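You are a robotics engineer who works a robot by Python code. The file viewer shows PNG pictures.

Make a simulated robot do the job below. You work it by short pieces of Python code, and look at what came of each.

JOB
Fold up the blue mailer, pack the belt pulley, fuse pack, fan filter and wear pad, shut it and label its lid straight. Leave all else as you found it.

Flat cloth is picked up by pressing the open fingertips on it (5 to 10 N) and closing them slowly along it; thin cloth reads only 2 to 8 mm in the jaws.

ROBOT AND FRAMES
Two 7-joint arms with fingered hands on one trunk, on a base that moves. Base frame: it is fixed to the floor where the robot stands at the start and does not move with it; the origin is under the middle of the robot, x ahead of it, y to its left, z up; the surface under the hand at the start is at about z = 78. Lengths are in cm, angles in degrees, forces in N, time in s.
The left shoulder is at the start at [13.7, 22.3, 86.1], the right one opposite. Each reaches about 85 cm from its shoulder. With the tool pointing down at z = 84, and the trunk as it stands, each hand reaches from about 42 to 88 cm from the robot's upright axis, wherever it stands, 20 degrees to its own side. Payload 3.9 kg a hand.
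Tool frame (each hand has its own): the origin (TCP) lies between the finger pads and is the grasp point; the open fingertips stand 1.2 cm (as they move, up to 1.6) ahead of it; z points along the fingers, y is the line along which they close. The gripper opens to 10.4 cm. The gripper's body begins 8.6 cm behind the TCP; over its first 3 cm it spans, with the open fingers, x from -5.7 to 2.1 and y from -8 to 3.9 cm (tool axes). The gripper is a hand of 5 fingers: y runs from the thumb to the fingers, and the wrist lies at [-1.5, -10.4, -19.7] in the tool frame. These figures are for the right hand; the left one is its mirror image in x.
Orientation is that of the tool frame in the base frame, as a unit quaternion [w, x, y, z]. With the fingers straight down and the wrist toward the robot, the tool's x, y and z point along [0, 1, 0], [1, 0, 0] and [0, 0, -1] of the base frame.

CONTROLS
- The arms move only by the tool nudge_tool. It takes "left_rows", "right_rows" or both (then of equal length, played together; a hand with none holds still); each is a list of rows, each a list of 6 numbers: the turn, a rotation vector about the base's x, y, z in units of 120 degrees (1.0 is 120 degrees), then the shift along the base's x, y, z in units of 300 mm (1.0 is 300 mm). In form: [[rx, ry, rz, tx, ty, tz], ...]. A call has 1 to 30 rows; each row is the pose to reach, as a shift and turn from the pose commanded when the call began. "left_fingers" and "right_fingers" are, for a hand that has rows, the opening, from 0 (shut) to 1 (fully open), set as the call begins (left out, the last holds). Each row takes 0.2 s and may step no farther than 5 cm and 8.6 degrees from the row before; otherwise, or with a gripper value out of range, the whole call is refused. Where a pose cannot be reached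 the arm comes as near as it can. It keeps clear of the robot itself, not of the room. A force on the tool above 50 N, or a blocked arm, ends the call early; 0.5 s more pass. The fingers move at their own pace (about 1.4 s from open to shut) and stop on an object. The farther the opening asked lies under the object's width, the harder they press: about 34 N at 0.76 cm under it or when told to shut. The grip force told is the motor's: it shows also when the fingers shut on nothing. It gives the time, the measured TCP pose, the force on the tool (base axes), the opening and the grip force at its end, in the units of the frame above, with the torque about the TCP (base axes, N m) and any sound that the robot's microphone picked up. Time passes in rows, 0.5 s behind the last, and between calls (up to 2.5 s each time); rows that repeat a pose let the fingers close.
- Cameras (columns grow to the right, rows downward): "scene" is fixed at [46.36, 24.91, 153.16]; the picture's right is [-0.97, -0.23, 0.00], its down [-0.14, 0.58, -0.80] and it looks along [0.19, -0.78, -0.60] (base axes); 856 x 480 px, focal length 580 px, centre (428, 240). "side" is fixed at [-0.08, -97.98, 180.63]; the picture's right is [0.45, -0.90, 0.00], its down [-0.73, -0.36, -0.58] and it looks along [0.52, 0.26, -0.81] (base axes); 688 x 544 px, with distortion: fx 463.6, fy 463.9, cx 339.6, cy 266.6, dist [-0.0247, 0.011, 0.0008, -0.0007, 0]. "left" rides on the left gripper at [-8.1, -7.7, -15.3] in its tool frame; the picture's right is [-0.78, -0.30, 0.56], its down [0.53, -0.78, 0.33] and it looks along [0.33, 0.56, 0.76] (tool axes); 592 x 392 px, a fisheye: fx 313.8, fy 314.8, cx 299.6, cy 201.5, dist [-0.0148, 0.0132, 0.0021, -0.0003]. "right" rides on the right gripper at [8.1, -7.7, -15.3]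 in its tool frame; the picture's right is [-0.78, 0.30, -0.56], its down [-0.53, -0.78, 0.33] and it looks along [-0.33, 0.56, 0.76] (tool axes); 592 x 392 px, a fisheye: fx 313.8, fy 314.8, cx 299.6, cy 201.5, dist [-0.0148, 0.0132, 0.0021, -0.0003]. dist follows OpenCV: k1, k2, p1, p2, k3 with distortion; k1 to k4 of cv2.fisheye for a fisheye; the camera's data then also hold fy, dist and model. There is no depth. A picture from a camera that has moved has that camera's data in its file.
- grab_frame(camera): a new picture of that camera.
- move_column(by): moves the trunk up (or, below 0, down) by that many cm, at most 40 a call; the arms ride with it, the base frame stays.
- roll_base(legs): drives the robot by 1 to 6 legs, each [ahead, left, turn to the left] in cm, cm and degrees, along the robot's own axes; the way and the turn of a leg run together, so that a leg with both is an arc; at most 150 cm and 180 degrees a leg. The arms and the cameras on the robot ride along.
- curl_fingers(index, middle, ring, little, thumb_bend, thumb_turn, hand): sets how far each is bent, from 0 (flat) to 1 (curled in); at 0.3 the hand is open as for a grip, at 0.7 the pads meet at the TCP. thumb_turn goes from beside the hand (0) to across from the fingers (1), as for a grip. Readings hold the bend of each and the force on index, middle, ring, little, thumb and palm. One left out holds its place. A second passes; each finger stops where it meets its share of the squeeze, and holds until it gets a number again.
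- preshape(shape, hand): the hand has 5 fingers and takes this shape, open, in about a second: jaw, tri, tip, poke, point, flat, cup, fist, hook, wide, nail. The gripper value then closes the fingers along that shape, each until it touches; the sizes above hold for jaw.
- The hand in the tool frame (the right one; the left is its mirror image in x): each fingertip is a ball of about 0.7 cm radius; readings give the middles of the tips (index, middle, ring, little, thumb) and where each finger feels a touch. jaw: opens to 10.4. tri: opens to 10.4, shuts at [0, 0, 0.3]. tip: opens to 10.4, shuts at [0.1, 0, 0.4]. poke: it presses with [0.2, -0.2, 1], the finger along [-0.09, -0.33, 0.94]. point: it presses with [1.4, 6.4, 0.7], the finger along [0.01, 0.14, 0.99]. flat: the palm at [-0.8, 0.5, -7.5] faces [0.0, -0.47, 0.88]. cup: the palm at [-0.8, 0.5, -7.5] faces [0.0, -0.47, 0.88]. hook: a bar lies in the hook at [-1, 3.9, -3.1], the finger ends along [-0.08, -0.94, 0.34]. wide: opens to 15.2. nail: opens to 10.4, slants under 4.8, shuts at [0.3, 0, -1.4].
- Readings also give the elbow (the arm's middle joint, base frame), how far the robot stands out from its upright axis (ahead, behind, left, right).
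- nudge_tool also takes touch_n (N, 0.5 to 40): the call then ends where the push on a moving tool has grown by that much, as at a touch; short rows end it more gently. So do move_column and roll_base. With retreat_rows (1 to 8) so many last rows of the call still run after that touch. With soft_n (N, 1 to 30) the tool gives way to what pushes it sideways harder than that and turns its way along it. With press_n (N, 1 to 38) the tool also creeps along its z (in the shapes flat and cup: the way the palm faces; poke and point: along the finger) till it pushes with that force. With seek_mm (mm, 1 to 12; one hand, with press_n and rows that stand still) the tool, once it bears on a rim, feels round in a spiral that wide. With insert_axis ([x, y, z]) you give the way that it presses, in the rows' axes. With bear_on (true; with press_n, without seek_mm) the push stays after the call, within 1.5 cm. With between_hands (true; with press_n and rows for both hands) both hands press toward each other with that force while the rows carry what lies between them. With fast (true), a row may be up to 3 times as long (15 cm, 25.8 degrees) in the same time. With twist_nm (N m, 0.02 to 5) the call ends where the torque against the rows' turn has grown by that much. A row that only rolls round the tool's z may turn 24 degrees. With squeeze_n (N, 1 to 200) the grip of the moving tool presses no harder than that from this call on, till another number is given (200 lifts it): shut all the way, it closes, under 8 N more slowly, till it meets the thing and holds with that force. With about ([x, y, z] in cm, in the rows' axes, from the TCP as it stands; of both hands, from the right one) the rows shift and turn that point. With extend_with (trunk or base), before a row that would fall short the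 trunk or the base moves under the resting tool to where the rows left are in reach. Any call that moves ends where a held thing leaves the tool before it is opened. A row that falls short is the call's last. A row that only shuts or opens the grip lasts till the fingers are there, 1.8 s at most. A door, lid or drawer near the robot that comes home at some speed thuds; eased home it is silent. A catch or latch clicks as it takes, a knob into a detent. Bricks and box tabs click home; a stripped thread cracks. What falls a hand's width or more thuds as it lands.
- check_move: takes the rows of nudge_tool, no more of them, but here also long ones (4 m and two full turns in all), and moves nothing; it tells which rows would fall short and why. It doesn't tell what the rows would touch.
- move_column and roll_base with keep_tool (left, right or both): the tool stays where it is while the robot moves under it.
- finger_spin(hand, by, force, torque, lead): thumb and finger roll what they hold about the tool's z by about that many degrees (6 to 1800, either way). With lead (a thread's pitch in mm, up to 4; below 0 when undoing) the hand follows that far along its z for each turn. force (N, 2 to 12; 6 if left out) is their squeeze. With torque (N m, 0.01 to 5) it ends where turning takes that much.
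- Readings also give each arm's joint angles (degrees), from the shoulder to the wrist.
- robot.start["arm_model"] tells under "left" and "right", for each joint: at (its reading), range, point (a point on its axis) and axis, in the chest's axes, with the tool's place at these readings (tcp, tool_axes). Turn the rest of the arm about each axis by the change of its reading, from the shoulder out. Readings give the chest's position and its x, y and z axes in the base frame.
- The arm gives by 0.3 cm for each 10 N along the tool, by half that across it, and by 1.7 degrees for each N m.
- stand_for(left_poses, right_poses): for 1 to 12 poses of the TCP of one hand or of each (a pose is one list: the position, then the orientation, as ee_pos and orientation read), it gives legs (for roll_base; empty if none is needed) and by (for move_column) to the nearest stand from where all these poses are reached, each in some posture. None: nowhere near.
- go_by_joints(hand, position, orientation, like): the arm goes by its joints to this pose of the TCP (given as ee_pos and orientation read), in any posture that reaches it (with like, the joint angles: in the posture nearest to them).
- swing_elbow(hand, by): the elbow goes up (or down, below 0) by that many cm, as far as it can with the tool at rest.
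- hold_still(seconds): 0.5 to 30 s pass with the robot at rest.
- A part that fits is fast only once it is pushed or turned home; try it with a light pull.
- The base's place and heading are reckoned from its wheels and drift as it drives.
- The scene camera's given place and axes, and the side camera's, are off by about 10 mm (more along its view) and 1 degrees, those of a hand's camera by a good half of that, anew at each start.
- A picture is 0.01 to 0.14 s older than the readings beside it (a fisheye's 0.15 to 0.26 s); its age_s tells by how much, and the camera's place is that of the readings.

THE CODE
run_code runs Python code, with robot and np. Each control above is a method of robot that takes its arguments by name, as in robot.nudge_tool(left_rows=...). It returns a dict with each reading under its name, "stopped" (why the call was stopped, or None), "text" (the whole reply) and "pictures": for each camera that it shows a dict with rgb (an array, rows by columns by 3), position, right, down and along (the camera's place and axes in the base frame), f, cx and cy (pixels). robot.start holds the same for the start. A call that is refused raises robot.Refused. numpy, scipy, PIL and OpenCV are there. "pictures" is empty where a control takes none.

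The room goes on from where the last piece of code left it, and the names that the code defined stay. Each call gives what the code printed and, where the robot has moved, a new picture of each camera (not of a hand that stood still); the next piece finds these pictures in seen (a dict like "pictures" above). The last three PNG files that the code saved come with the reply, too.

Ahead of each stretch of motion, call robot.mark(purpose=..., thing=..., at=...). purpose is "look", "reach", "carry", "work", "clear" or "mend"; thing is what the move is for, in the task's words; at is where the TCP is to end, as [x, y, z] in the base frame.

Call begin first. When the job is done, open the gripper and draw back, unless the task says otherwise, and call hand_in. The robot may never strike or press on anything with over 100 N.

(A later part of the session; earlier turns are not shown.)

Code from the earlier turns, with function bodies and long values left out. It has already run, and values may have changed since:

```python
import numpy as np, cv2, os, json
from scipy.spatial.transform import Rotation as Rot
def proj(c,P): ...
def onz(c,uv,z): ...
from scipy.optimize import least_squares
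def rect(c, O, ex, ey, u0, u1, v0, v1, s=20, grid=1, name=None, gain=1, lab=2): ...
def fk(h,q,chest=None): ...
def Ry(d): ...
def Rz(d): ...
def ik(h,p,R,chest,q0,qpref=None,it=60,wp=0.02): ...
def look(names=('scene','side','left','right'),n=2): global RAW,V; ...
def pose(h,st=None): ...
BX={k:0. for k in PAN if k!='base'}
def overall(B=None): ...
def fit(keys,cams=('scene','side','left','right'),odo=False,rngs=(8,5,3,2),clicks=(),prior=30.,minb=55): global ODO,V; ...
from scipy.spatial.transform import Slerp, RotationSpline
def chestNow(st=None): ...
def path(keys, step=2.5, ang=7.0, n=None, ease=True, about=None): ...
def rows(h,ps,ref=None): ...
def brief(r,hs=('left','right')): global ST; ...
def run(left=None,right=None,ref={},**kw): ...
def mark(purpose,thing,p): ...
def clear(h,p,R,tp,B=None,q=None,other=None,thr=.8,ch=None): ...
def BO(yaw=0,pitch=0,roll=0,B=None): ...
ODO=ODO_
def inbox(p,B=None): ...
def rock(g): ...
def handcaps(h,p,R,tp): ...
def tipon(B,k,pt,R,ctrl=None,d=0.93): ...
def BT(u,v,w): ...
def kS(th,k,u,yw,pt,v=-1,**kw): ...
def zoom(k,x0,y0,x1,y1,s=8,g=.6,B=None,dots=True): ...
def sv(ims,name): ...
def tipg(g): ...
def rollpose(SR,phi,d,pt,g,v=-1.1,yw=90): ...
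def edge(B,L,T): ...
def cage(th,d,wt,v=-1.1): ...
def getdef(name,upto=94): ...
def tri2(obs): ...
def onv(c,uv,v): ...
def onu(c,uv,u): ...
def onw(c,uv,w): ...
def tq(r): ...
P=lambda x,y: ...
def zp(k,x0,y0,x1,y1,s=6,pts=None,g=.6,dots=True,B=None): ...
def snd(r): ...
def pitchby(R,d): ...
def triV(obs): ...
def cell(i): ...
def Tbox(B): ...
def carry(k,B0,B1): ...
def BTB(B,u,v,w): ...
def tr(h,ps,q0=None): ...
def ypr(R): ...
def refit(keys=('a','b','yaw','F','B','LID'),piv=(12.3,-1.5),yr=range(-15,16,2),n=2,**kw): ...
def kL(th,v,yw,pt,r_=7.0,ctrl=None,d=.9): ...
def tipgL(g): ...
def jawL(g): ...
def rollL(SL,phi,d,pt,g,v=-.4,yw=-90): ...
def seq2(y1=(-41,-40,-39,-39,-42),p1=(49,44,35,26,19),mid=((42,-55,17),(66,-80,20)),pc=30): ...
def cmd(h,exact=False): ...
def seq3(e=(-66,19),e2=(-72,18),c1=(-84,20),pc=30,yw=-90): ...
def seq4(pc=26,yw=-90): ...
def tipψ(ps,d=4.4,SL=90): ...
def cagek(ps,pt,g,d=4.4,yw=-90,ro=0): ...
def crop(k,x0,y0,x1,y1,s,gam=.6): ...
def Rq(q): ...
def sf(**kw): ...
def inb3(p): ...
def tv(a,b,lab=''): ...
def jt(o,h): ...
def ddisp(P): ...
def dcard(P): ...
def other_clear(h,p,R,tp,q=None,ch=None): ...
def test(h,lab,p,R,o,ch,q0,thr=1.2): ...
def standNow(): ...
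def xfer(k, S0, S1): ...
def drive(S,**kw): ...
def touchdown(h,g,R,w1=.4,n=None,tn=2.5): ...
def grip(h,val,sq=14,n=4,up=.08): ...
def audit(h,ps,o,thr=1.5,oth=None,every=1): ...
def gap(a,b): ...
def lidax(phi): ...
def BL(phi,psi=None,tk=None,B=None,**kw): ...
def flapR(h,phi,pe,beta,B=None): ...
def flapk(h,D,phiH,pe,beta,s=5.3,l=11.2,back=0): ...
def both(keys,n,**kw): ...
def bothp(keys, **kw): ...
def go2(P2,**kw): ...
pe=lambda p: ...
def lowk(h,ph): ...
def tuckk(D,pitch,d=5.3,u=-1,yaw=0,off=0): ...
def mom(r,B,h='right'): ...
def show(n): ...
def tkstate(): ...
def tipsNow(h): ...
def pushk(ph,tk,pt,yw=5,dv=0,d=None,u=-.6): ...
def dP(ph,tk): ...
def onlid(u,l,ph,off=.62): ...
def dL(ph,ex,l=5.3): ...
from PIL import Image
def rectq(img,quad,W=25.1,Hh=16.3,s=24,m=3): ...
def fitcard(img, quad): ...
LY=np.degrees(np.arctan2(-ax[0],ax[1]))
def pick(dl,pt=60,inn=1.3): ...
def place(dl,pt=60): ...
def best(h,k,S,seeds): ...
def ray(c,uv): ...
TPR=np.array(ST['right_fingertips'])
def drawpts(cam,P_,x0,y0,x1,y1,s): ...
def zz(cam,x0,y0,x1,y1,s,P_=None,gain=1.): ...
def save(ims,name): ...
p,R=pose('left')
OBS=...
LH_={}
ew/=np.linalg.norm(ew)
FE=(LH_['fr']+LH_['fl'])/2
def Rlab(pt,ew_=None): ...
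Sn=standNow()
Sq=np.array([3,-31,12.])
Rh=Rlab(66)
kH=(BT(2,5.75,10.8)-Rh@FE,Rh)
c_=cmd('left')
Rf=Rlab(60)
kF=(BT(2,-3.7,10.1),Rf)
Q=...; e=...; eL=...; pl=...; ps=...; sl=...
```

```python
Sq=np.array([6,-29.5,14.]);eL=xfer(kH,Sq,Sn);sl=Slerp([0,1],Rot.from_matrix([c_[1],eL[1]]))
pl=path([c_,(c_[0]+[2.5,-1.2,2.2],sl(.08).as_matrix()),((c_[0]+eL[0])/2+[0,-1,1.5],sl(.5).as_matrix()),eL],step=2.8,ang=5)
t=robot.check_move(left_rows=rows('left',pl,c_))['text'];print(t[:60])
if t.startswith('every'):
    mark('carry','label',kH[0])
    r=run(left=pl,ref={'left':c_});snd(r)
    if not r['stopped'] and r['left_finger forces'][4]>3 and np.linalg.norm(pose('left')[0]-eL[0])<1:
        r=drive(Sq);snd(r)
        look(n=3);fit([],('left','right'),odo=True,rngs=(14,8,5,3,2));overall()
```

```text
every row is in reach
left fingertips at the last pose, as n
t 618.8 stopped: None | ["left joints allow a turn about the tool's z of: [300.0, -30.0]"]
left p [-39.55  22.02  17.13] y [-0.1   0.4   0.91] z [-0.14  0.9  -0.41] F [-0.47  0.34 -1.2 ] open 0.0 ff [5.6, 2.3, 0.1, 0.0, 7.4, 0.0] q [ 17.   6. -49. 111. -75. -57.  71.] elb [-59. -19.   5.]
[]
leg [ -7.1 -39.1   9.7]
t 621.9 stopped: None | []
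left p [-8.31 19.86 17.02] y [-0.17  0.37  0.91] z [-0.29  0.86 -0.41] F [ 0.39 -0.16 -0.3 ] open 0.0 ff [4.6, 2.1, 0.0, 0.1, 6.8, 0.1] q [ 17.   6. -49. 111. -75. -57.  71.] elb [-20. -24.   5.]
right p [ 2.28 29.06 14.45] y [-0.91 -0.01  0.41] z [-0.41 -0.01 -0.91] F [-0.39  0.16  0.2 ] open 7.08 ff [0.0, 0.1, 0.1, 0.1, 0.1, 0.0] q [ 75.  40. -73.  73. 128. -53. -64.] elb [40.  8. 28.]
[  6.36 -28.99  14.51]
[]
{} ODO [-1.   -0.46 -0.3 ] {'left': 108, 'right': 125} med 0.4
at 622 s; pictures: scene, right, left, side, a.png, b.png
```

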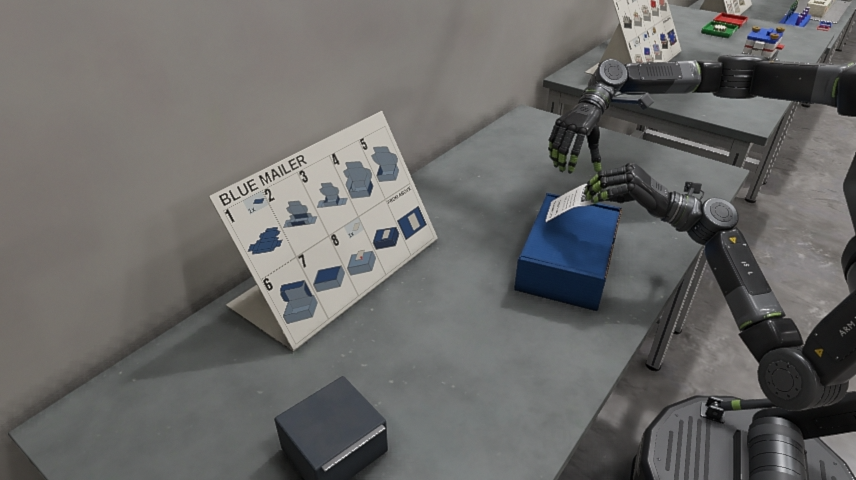

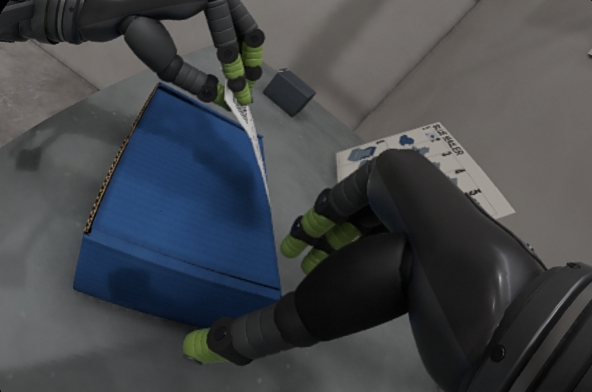

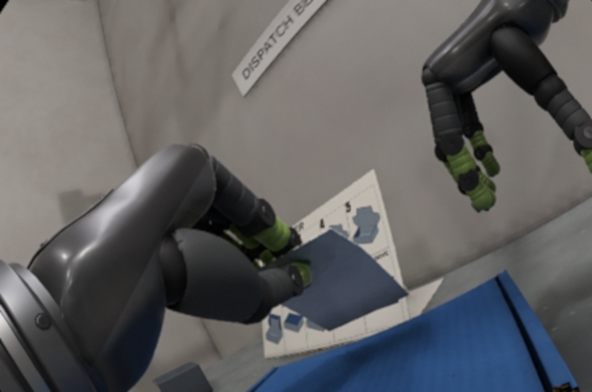

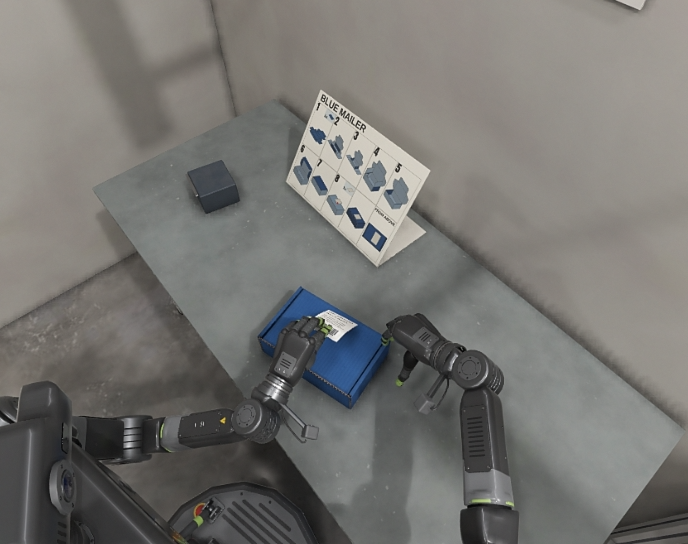

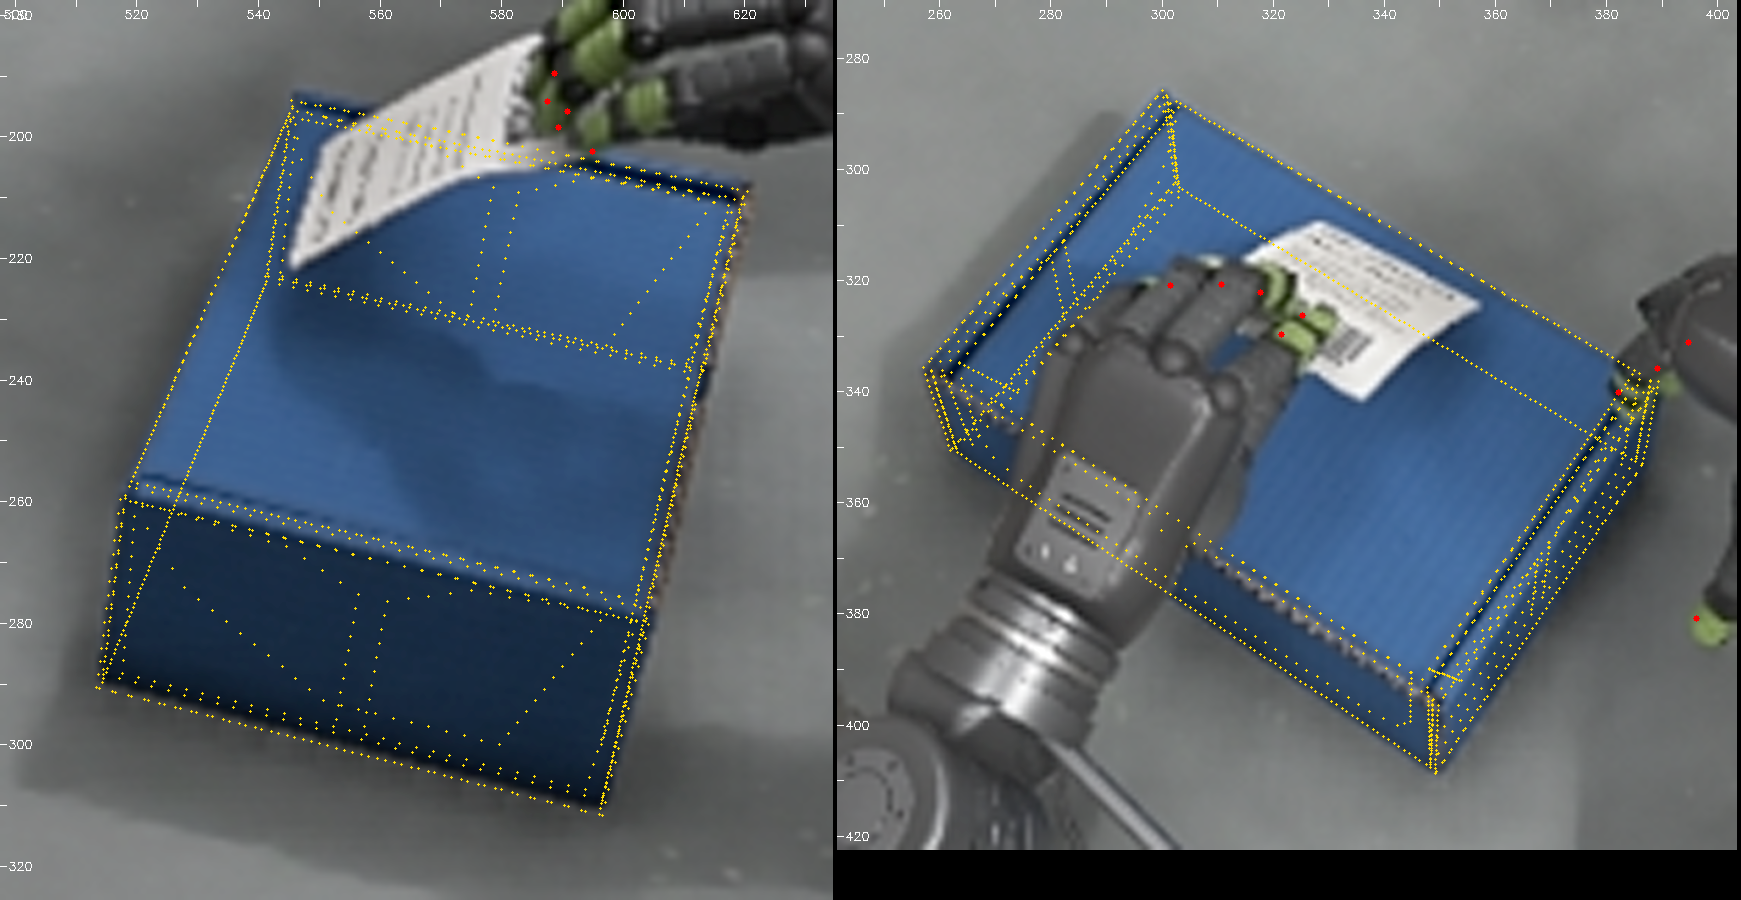

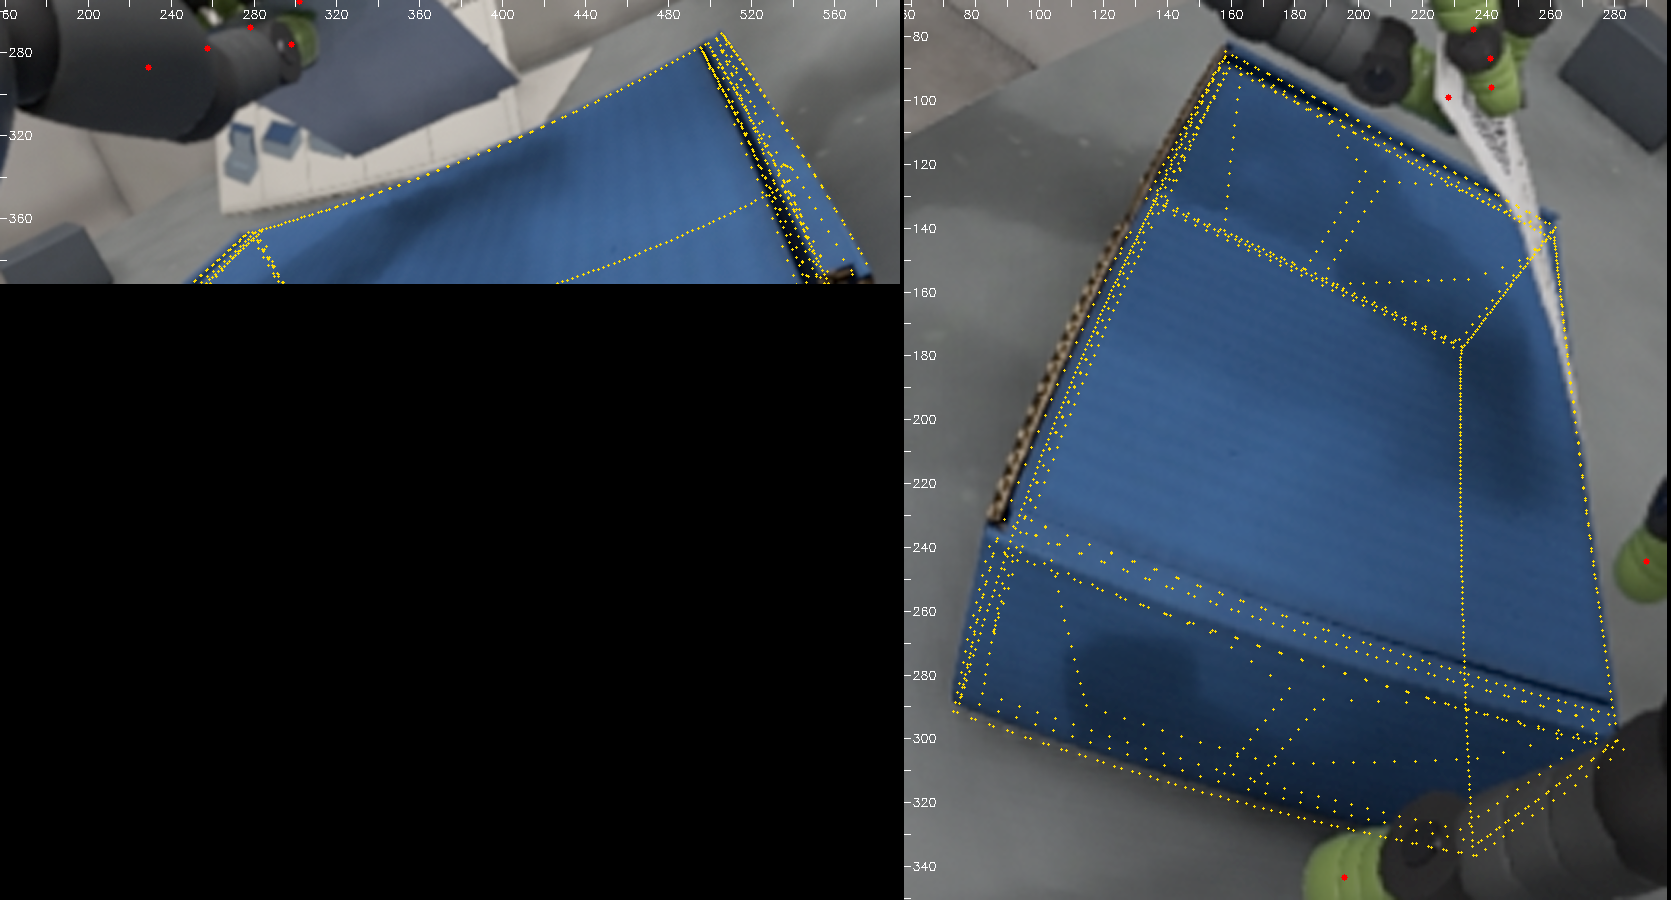

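```python
look(n=6)
save([zz('side',305,300,365,350,15),zz('scene',538,175,610,230,13)],'d2.png')
save([zz('left',250,215,420,340,6,None,1.4),zz('right',205,70,295,230,6,None,1.2)],'d1.png')
```

```text
at 622 s; pictures: d2.png, d1.png
```

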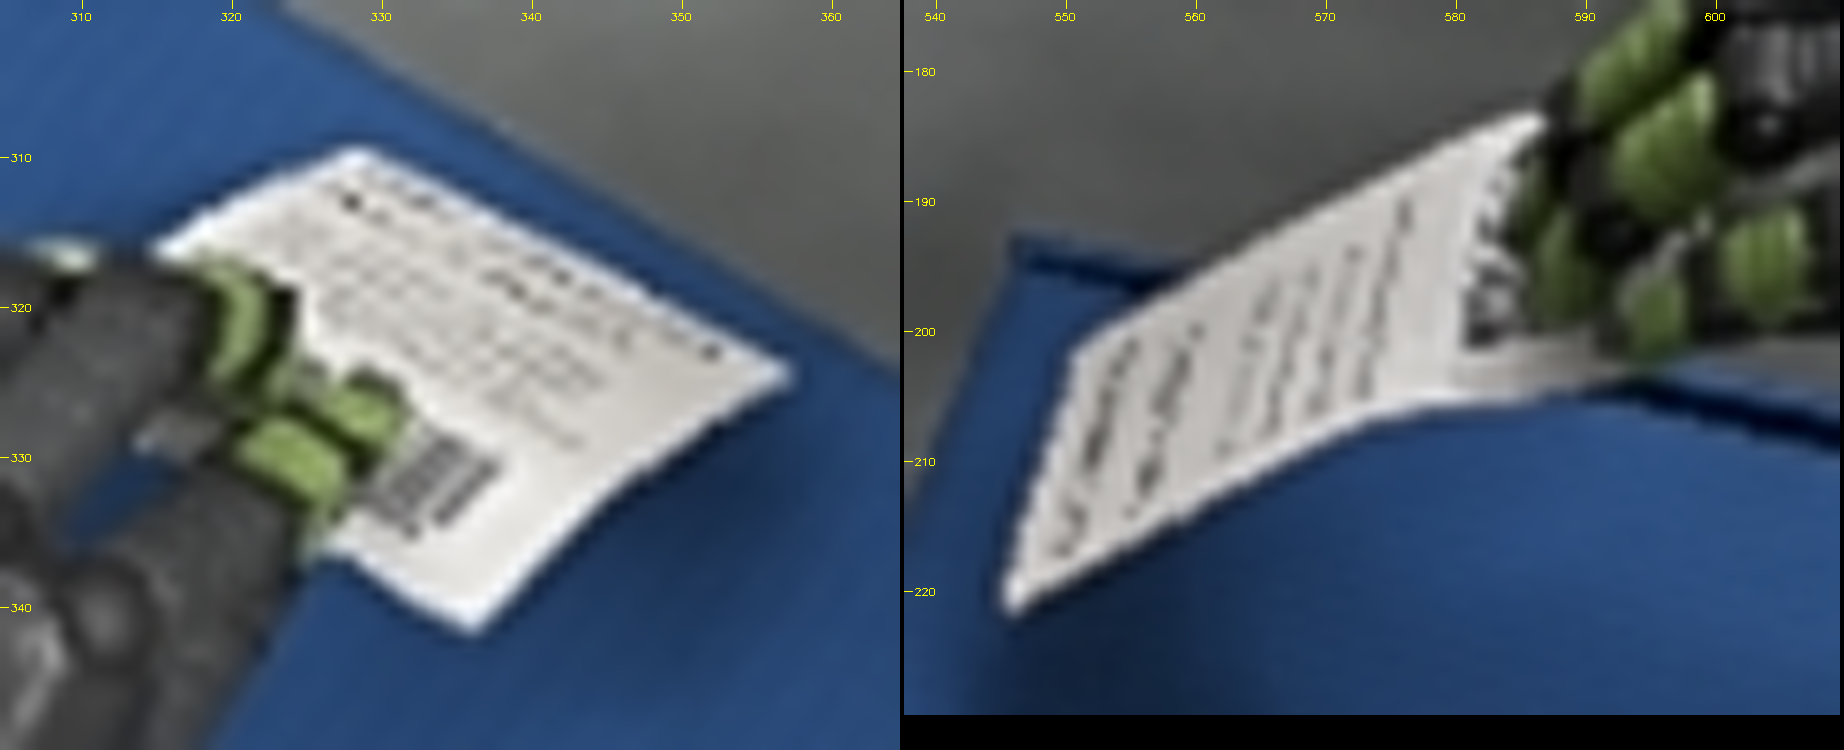

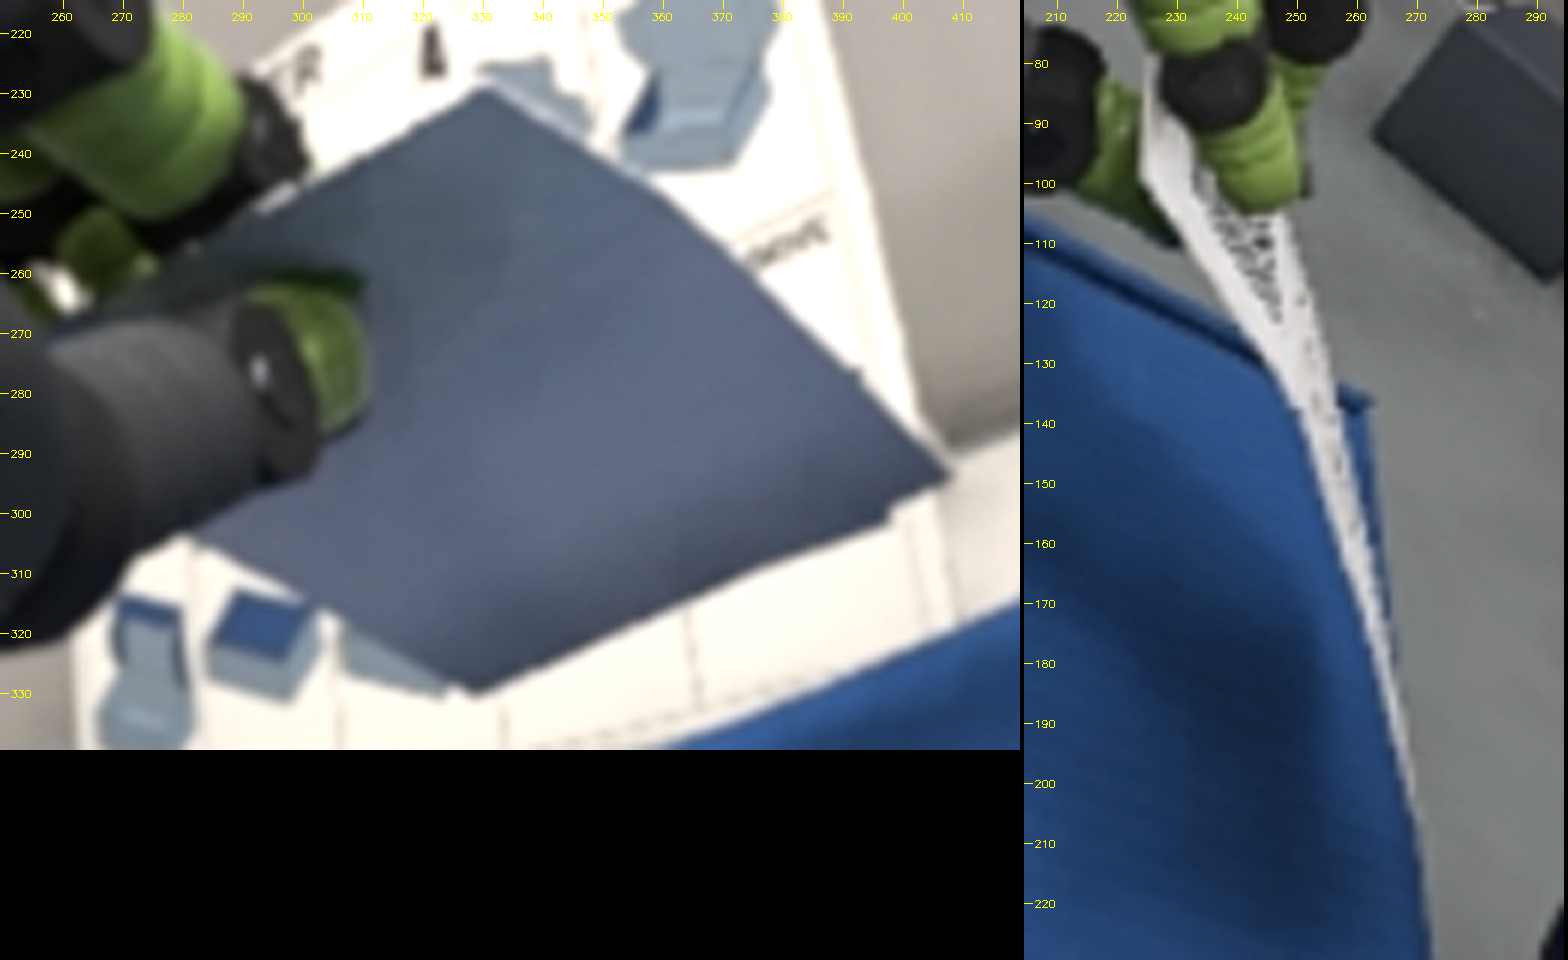

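```python
from scipy.ndimage import map_coordinates
def edgepts(cam,a,b,w=2.5,n=None,ch=0,m=.12):
    g=V[cam]['rgb'][...,ch].astype(float);a=np.array(a,float);b=np.array(b,float);d=b-a;L=np.linalg.norm(d);d/=L;nn=np.array([-d[1],d[0]]);out=[]
    ss=np.linspace(-w,w,41)
    for t in np.linspace(m,1-m,n or max(5,int(L))):
        p=a+d*L*t;pr_=map_coordinates(g,[(p[1]+nn[1]*ss),(p[0]+nn[0]*ss)],order=3,mode='nearest');gr=np.abs(np.gradient(pr_));i=gr.argmax()
        lo,hi=max(i-6,0),min(i+7,41);s=(ss[lo:hi]*gr[lo:hi]**2).sum()/(gr[lo:hi]**2).sum();out.append(p+nn*s)
    return np.array(out)
def labmodel(x):
    # far-edge centre (box frame), yaw, roll, slope of the far part, slope of the held part
    Q=Rz(x[3])@Ry(x[4]);c=x[:3];W=7.66;L1,L2=7.7,3.8
    k=c+Q@[0,-L1*np.cos(np.radians(x[5])),L1*np.sin(np.radians(x[5]))];n=k+Q@[0,-L2*np.cos(np.radians(x[6])),L2*np.sin(np.radians(x[6]))];e=Q[:,0]*W/2
    return {a:BT(*p) for a,p in dict(fl=c-e,fr=c+e,kl=k-e,kr=k+e,nl=n-e,nr=n+e).items()}
def fitlab(E,x0,fix=()):
    free=[i for i in range(len(x0)) if i not in fix]
    def f(z):
        x=np.array(x0,float);x[free]=z;M=labmodel(x);r=[]
        for cam,(a,b),P_ in E:
            q=proj(V[cam],np.array([M[a],M[b]]));d=q[1]-q[0];d/=np.linalg.norm(d);r.append((P_-q[0])@[-d[1],d[0]])
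        return np.concatenate(r)
    s=least_squares(f,np.array(x0,float)[free],loss='soft_l1',f_scale=.3);x=np.array(x0,float);x[free]=s.x
    print(x.round(2),'rms',np.sqrt(np.mean(s.fun**2)).round(2));return x
E=[('side',('fl','fr'),edgepts('side',(328.3,309.2),(357.6,324.4))),('side',('fr','kr'),edgepts('side',(357.6,324.4),(345,332.3))),('side',('kr','nr'),edgepts('side',(344,333.3),(336.1,342))),
('side',('nr','nl'),edgepts('side',(336.1,342),(327.5,336.8))),('side',('fl','kl'),edgepts('side',(328.3,309.2),(317,314.3))),
('scene',('fl','fr'),edgepts('scene',(545.6,222.2),(550.6,201.3))),('scene',('fl','kl'),edgepts('scene',(545.6,222.2),(572,207.3))),('scene',('fr','kr'),edgepts('scene',(550.6,201.3),(580,185.5))),('scene',('kl','nl'),edgepts('scene',(577,205.7),(590,204.3)))]
xl=fitlab(E,[2.3,6,10.5,0,0,48,28])
for k,o in {'fl':[('side',(328.3,309.2)),('scene',(545.6,222.2))],'fr':[('side',(357.6,324.4)),('scene',(550.6,201.3))]}.items(): print(k,inbox(triV(o)[0]).round(2))
# the box's own edges, same method
for cam,a,b,ch in(('side',(-11,8.15,7.7),(11,8.15,7.7),2),('scene',(-12.6,-7,7.75),(-12.6,7,7.75),2),('scene',(-11,8.15,7.7),(-3,8.15,7.7),0),('side',(12.7,-7,.1),(12.7,2,.1),0),('side',(-12.7,-7,7.75),(-12.7,7,7.75),0)):
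    q=proj(V[cam],np.array([BT(*a),BT(*b)]));P_=np.array([inbox(x) for x in onz(V[cam],edgepts(cam,*q,ch=0 if ch==0 else 2,m=.02),a[2])])
    ax_=0 if a[0]!=b[0] else 1;c=np.polyfit(P_[:,ax_],P_[:,1-ax_],1);print(cam,a,'offset',c[1].round(2),'yaw',(np.degrees(c[0])*(1 if ax_==0 else -1)).round(2),np.std(P_[:,1-ax_]-np.polyval(c,P_[:,ax_])).round(2))
p,R=pose('left');print(inbox(p).round(2),'pred far edge',inbox(p+R@FE).round(2))
```

```text
[ 1.83  5.69 10.29  2.42 -2.43 45.03 19.17] rms 0.43
fl [-2.2   5.27 10.4 ]
fr [ 5.48  5.8  10.52]
side (-11, 8.15, 7.7) offset 7.73 yaw -0.72 0.14
scene (-12.6, -7, 7.75) offset -12.26 yaw -0.29 0.03
scene (-11, 8.15, 7.7) offset 8.01 yaw -0.93 0.17
side (12.7, -7, 0.1) offset 12.88 yaw -0.23 0.02
side (-12.7, -7, 7.75) offset -12.57 yaw 0.17 0.04
[ 1.36 -1.97 17.02] pred far edge [ 1.19  5.65 10.68]
at 622 s; pictures: none, as the robot has not moved
```

```python
p0=pose('left')[0].copy();want=p0+Rz(BX['yaw'])@[.62,.2,0];O0=ODO.copy();J=[]
for i in range(2):
    ODO=O0.copy();ODO[i]+=1;J.append((pose('left')[0]-p0)[:2])
ODO=O0.copy();ODO[:2]+=np.linalg.solve(np.array(J).T,(want-p0)[:2]);print(ODO,inbox(pose('left')[0]))
ew2=np.array([-1,-.02,-.022]);ew2/=np.linalg.norm(ew2);PL=np.array([0,-.2,.35])
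c_=cmd('left');Pn=inbox(c_[0]+c_[1]@PL);print('pinch',Pn.round(2),'label centre line offset',(xl[0]-Pn[0]).round(2))
def lay(dv,dw,pt):
    R=Rlab(pt,ew2);return (BT(2.05,5.72-dv,7.72+dw)-R@PL,R)
keys=[c_,lay(7.25,7.6,66),lay(7.3,6.3,66),lay(7.9,5.3,65),lay(8.5,4.3,64),lay(8.85,3.3,63),lay(9.03,2.4,62)]
pl=path(keys,n=12,ease=True)
cr=cmd('right');RP=BO(82,0)
pr=path([cr,(BT(10.5,4.3,14.6),BO(78,11)),(BT(6.5,4.1,12.8),RP)],n=12)
JLs=np.array(ST['left_fingertips']);e,Q=tr('left',pl);e2,QR=tr('right',pr);print(e,e2,Q[-1].round(),QR[-1].round())
for i in(3,7,11): print(inbox(pl[i][0]).round(2),ypr(pl[i][1]),clear('left',*pl[i],JLs,BX,Q[i],handcaps('right',*pr[i],jt(4.4,'right')),2),clear('right',*pr[i],jt(4.4,'right'),BX,QR[i],None,2))
kPr=(BT(2,3.9,8.75),RP);print(clear('left',*pl[-1],JLs,BX,Q[-1],handcaps('right',*kPr,jt(4.4,'right')),3))
t=robot.check_move(left_rows=rows('left',pl,c_),right_rows=rows('right',pr,cr))['text'];print(t[:100])
```

```text
[-0.45 -0.1  -0.3 ] [ 1.98 -1.77 17.02]
pinch [ 1.97 -1.54 16.69] label centre line offset -0.14
6.603652840710021e-14 4.51575623788122e-14 [ 15.  11. -53. 107. -76. -59.  78.] [ 81.  19. -73.  63.  99. -69. -46.]
[ 2.06 -1.79 14.79] [18.5 66.  -1.3] {} {}
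[ 2.05 -2.9  12.57] [18.4 64.2 -1.1] {} {}
[ 2.05 -3.53 10.46] [18.2 62.  -0.9] {'th/F': 1.0, 'th/LID': 1.1, 'th/TK': 1.1} {}
{'th/F': 1.0, 'f3/LID': 2.7, 'th/LID': 1.1, 'f0/LID': 2.1, 'f2/LID': 2.3, 'f1/LID': 2.2, 'th/TK': 1.1}
every row is in reach
left fingertips at the last pose, as now bent (base frame): [[36.3, -75.8, 88.
at 622 s; pictures: scene, side
```

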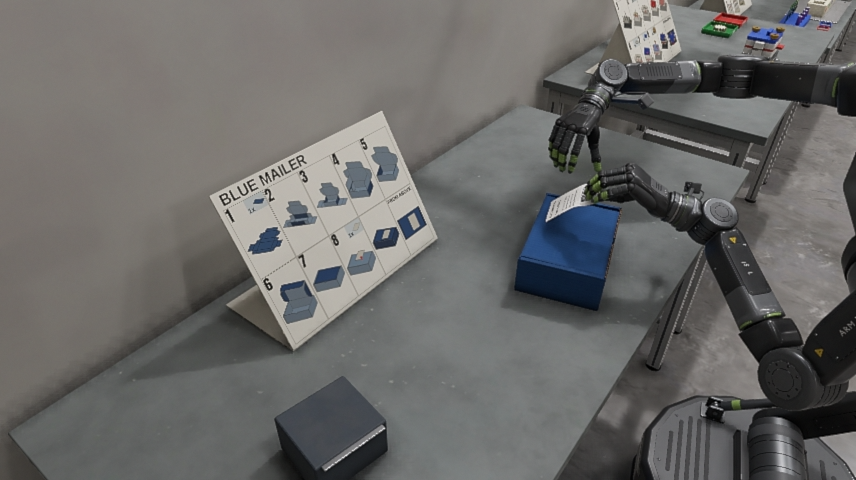

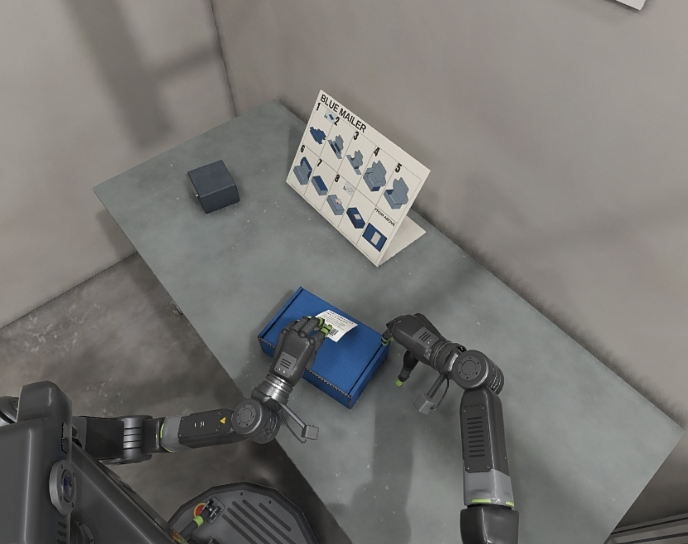

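```python
mark('carry','label',pl[-1][0])
r=run(left=pl,right=pr,ref={'left':c_,'right':cr},right_fingers=.42);snd(r);print(r['right_fingertips'],r.get('left_touch'));refL=pl[-1];refR=pr[-1]
look(n=5)
save([zz('side',290,295,385,375,10),zz('scene',530,185,625,265,10)],'d2.png')
save([zz('left',240,190,450,340,4,None,1.3),zz('right',120,130,370,330,4,None,1.2)],'d1.png')
```

```text
t 625.3 stopped: None | ["left joints allow a turn about the tool's z of: [320.0, -40.0]", "right joints allow a turn about the tool's z of: [180.0, -40.0]"]
left p [-8.15 17.9  10.45] y [-0.15  0.44  0.88] z [-0.26  0.85 -0.47] F [-0.12 -0.49 -1.7 ] open 0.0 ff [4.7, 2.2, 0.0, 0.0, 6.9, 0.1] q [ 12.   9. -50. 108. -78. -55.  77.] elb [-21. -27.   4.]
right p [-5.71 26.62 12.64] y [-0.99 -0.13  0.  ] z [ 0.  0. -1.] F [-0.11  0.5   0.  ] open 4.35 ff [0.1, 0.0, 0.1, 0.0, 0.0, 0.1] q [ 89.  21. -88.  64. 112. -61. -48.] elb [29. 11. 33.]
[]
[[0.51, 2.74, 0.43], [-1.09, 2.85, 0.44], [-2.79, 2.88, -0.15], [-4.2, 3.21, -1.21], [0.02, -3.01, 0.31]] [[-0.48, -0.14, 0.42], [1.26, -0.02, 0.36], None, None, [0.01, -0.22, 0.31]]
at 625 s; pictures: scene, right, left, side, d2.png, d1.png
```

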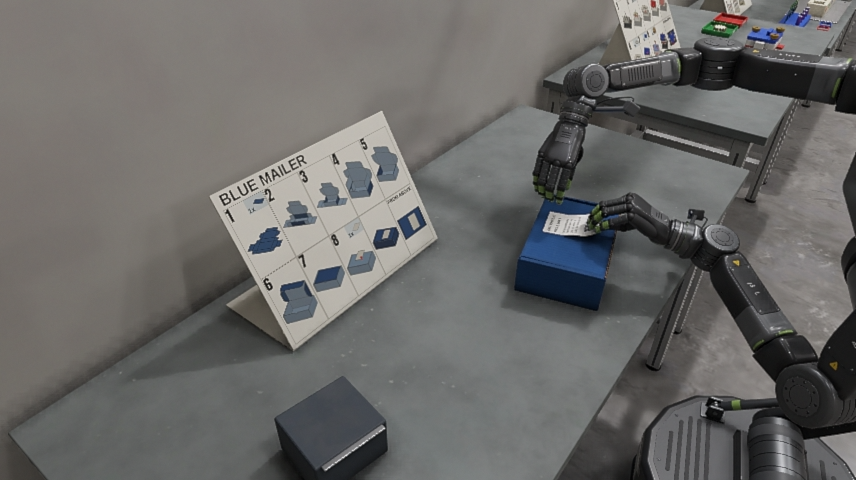

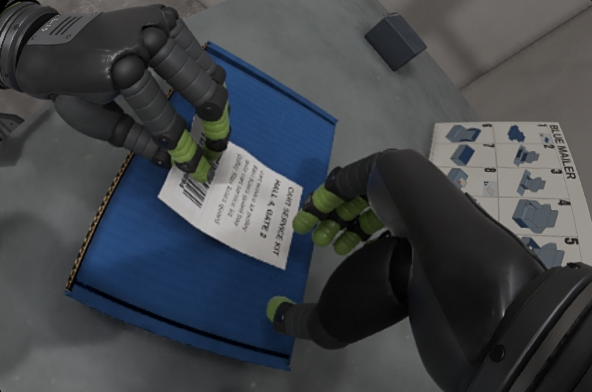

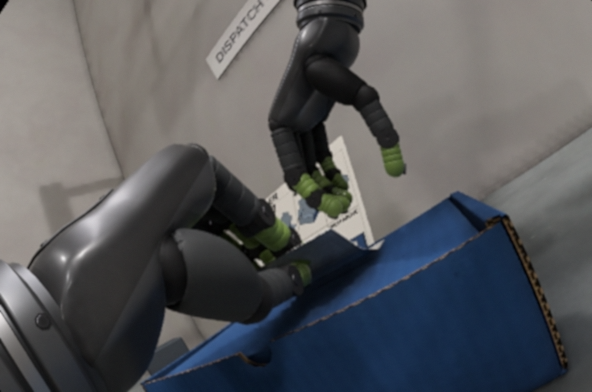

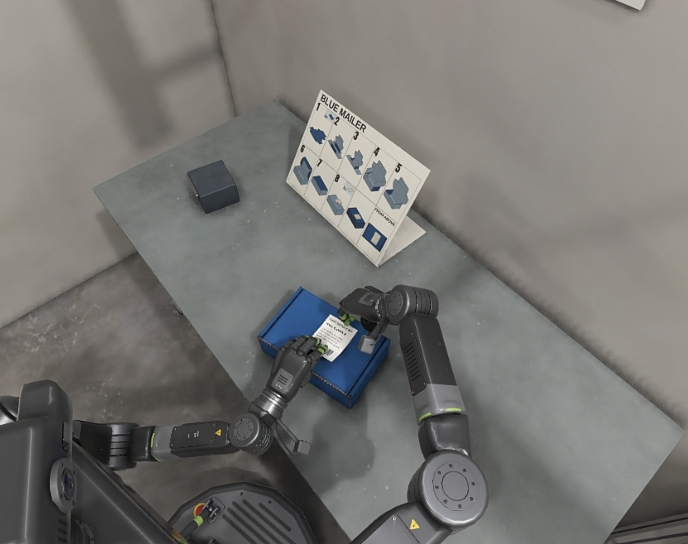

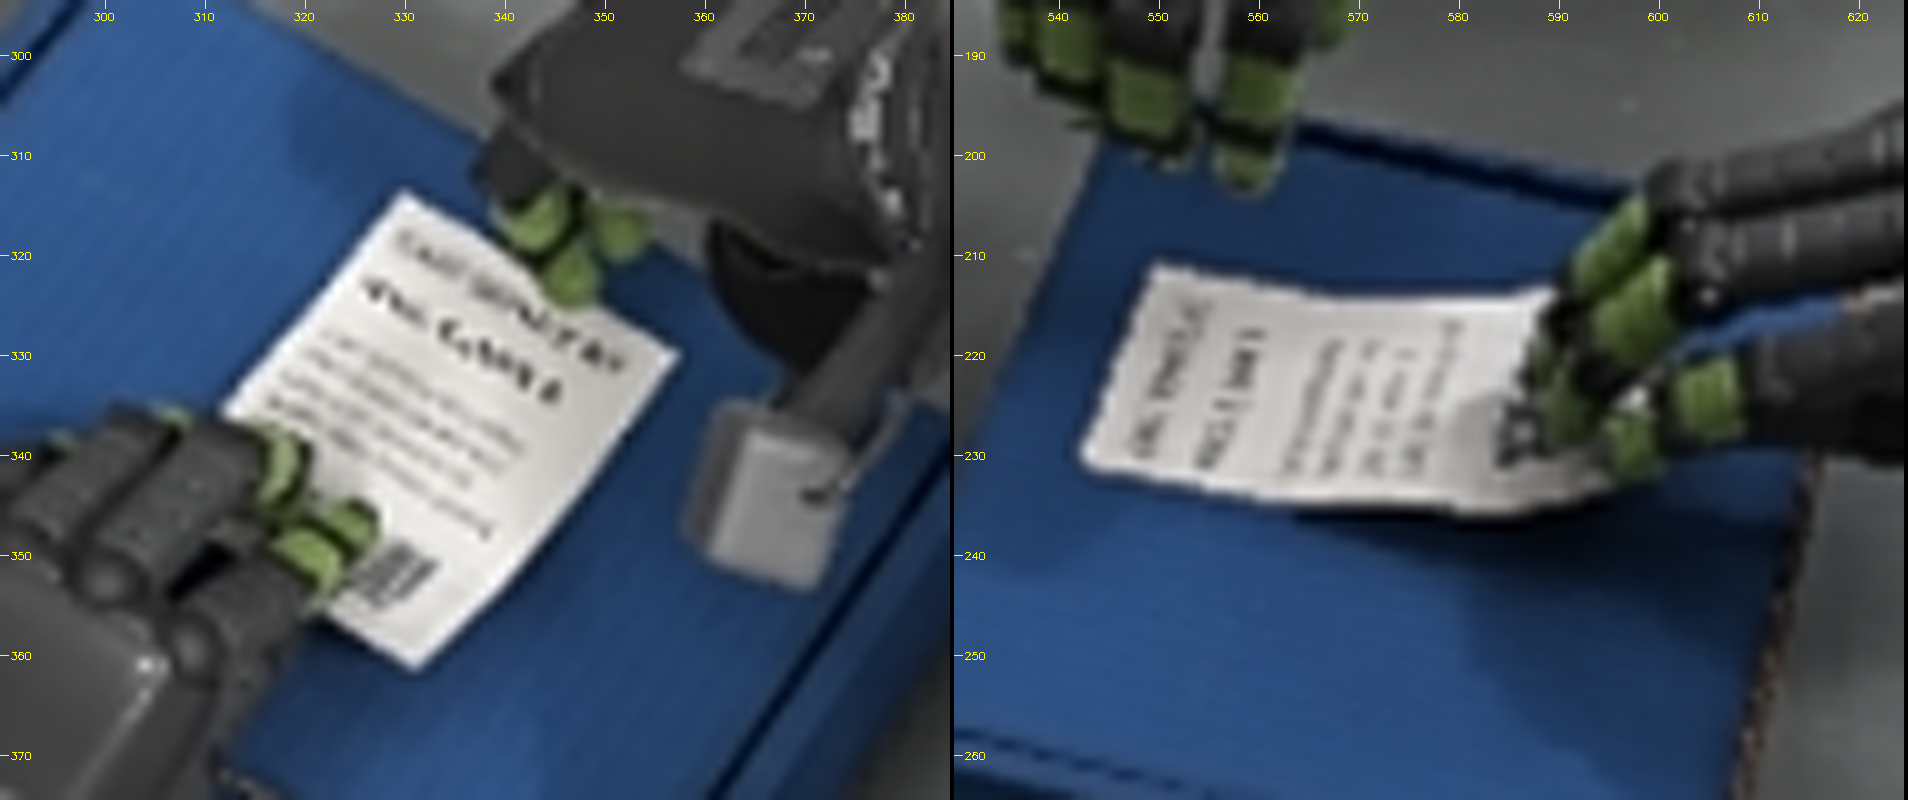

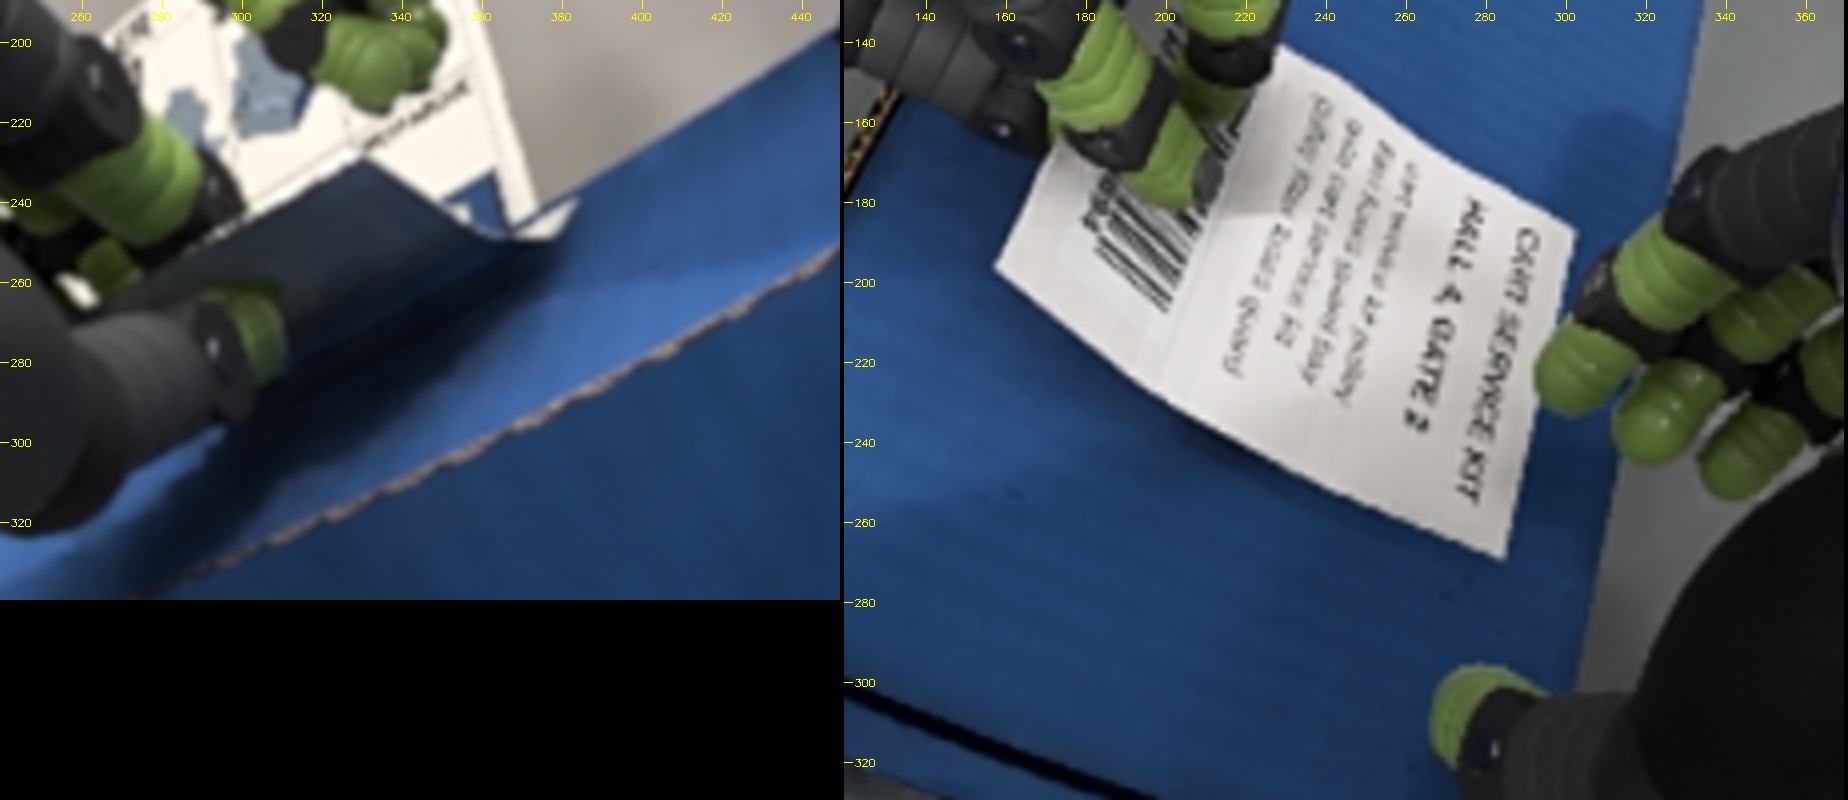

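```python
def lineon(cam,a,b,w=7.72,ch=0,wd=2.5,m=.1):
    P_=np.array([inbox(x) for x in onz(V[cam],edgepts(cam,a,b,w=wd,ch=ch,m=m),w)]);ax_=0 if np.ptp(P_[:,0])>np.ptp(P_[:,1]) else 1
    c=np.polyfit(P_[:,ax_],P_[:,1-ax_],1);mid=P_[:,ax_].mean()
    return ('along u' if ax_==0 else 'along v'),round(float(np.polyval(c,mid)),2),'at',round(float(mid),1),'yaw',round(float(np.degrees(c[0])*(1 if ax_==0 else -1)),2),'sd',round(float(np.std(P_[:,1-ax_]-np.polyval(c,P_[:,ax_]))),2)
print('R far',lineon('right',(302.5,187),(297.5,212)),lineon('right',(292.5,232),(284.7,269)))
print('R corners',[inbox(onz(V['right'],uv,7.72)[0]).round(2) for uv in((302.5,187),(284.7,269))])
print('R label right',lineon('right',(284.7,269),(240,250)),'left',lineon('right',(302.5,187),(272,170)))
print('R box back',lineon('right',(336,125),(327.5,168),ch=2),lineon('right',(313,245),(303,295),ch=2))
print('R box right gap',lineon('right',(120,301),(190,328),ch=2,wd=4))
print('side corners',[inbox(onz(V['side'],uv,7.72)[0]).round(2) for uv in((329.8,313.2),(357.7,329.8))],'scene',[inbox(onz(V['scene'],uv,7.72)[0]).round(2) for uv in((541.8,230.8),(549.3,210.8))])
print('side',lineon('side',(357.7,329.8),(348,342.5)),lineon('side',(329.8,313.2),(320,325.5)),lineon('scene',(541.8,230.8),(549.3,210.8)))
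Image.fromarray(rect(V['right'],BT(0,0,7.72),Rz(BX['yaw'])[:,0],Rz(BX['yaw'])[:,1],-14,14,-10,10,s=45,grid=2,name='d3.png') if 0 else np.zeros((4,4,3),np.uint8))
x=rect(V['right'],BT(0,0,7.72),Rz(BX['yaw'])[:,0],Rz(BX['yaw'])[:,1],-14,14,-10,10,s=45,grid=2,name='d3.png')
```

```text
R far ('along u', 5.87, 'at', -1.0, 'yaw', 0.28, 'sd', 0.03) ('along u', 5.91, 'at', 3.8, 'yaw', 0.62, 'sd', 0.02)
R corners [array([-2.29,  5.85,  7.72]), array([5.37, 5.95, 7.72])]
R label right ('along v', 5.44, 'at', 3.9, 'yaw', 0.43, 'sd', 0.02) left ('along v', -2.33, 'at', 4.2, 'yaw', -0.66, 'sd', 0.02)
R box back ('along u', 7.99, 'at', -8.6, 'yaw', -1.77, 'sd', 0.11) ('along u', 8.04, 'at', 4.7, 'yaw', -3.12, 'sd', 0.07)
R box right gap ('along v', 11.84, 'at', -2.3, 'yaw', -1.26, 'sd', 0.14)
side corners [array([-2.23,  5.87,  7.72]), array([5.5 , 5.88, 7.72])] scene [array([-1.61,  5.8 ,  7.72]), array([6.18, 5.91, 7.72])]
side ('along v', 5.49, 'at', 3.9, 'yaw', 0.69, 'sd', 0.01) ('along v', -2.17, 'at', 3.9, 'yaw', 0.01, 'sd', 0.01) ('along u', 5.81, 'at', 2.2, 'yaw', 0.42, 'sd', 0.02)
at 625 s; pictures: d3.png
```

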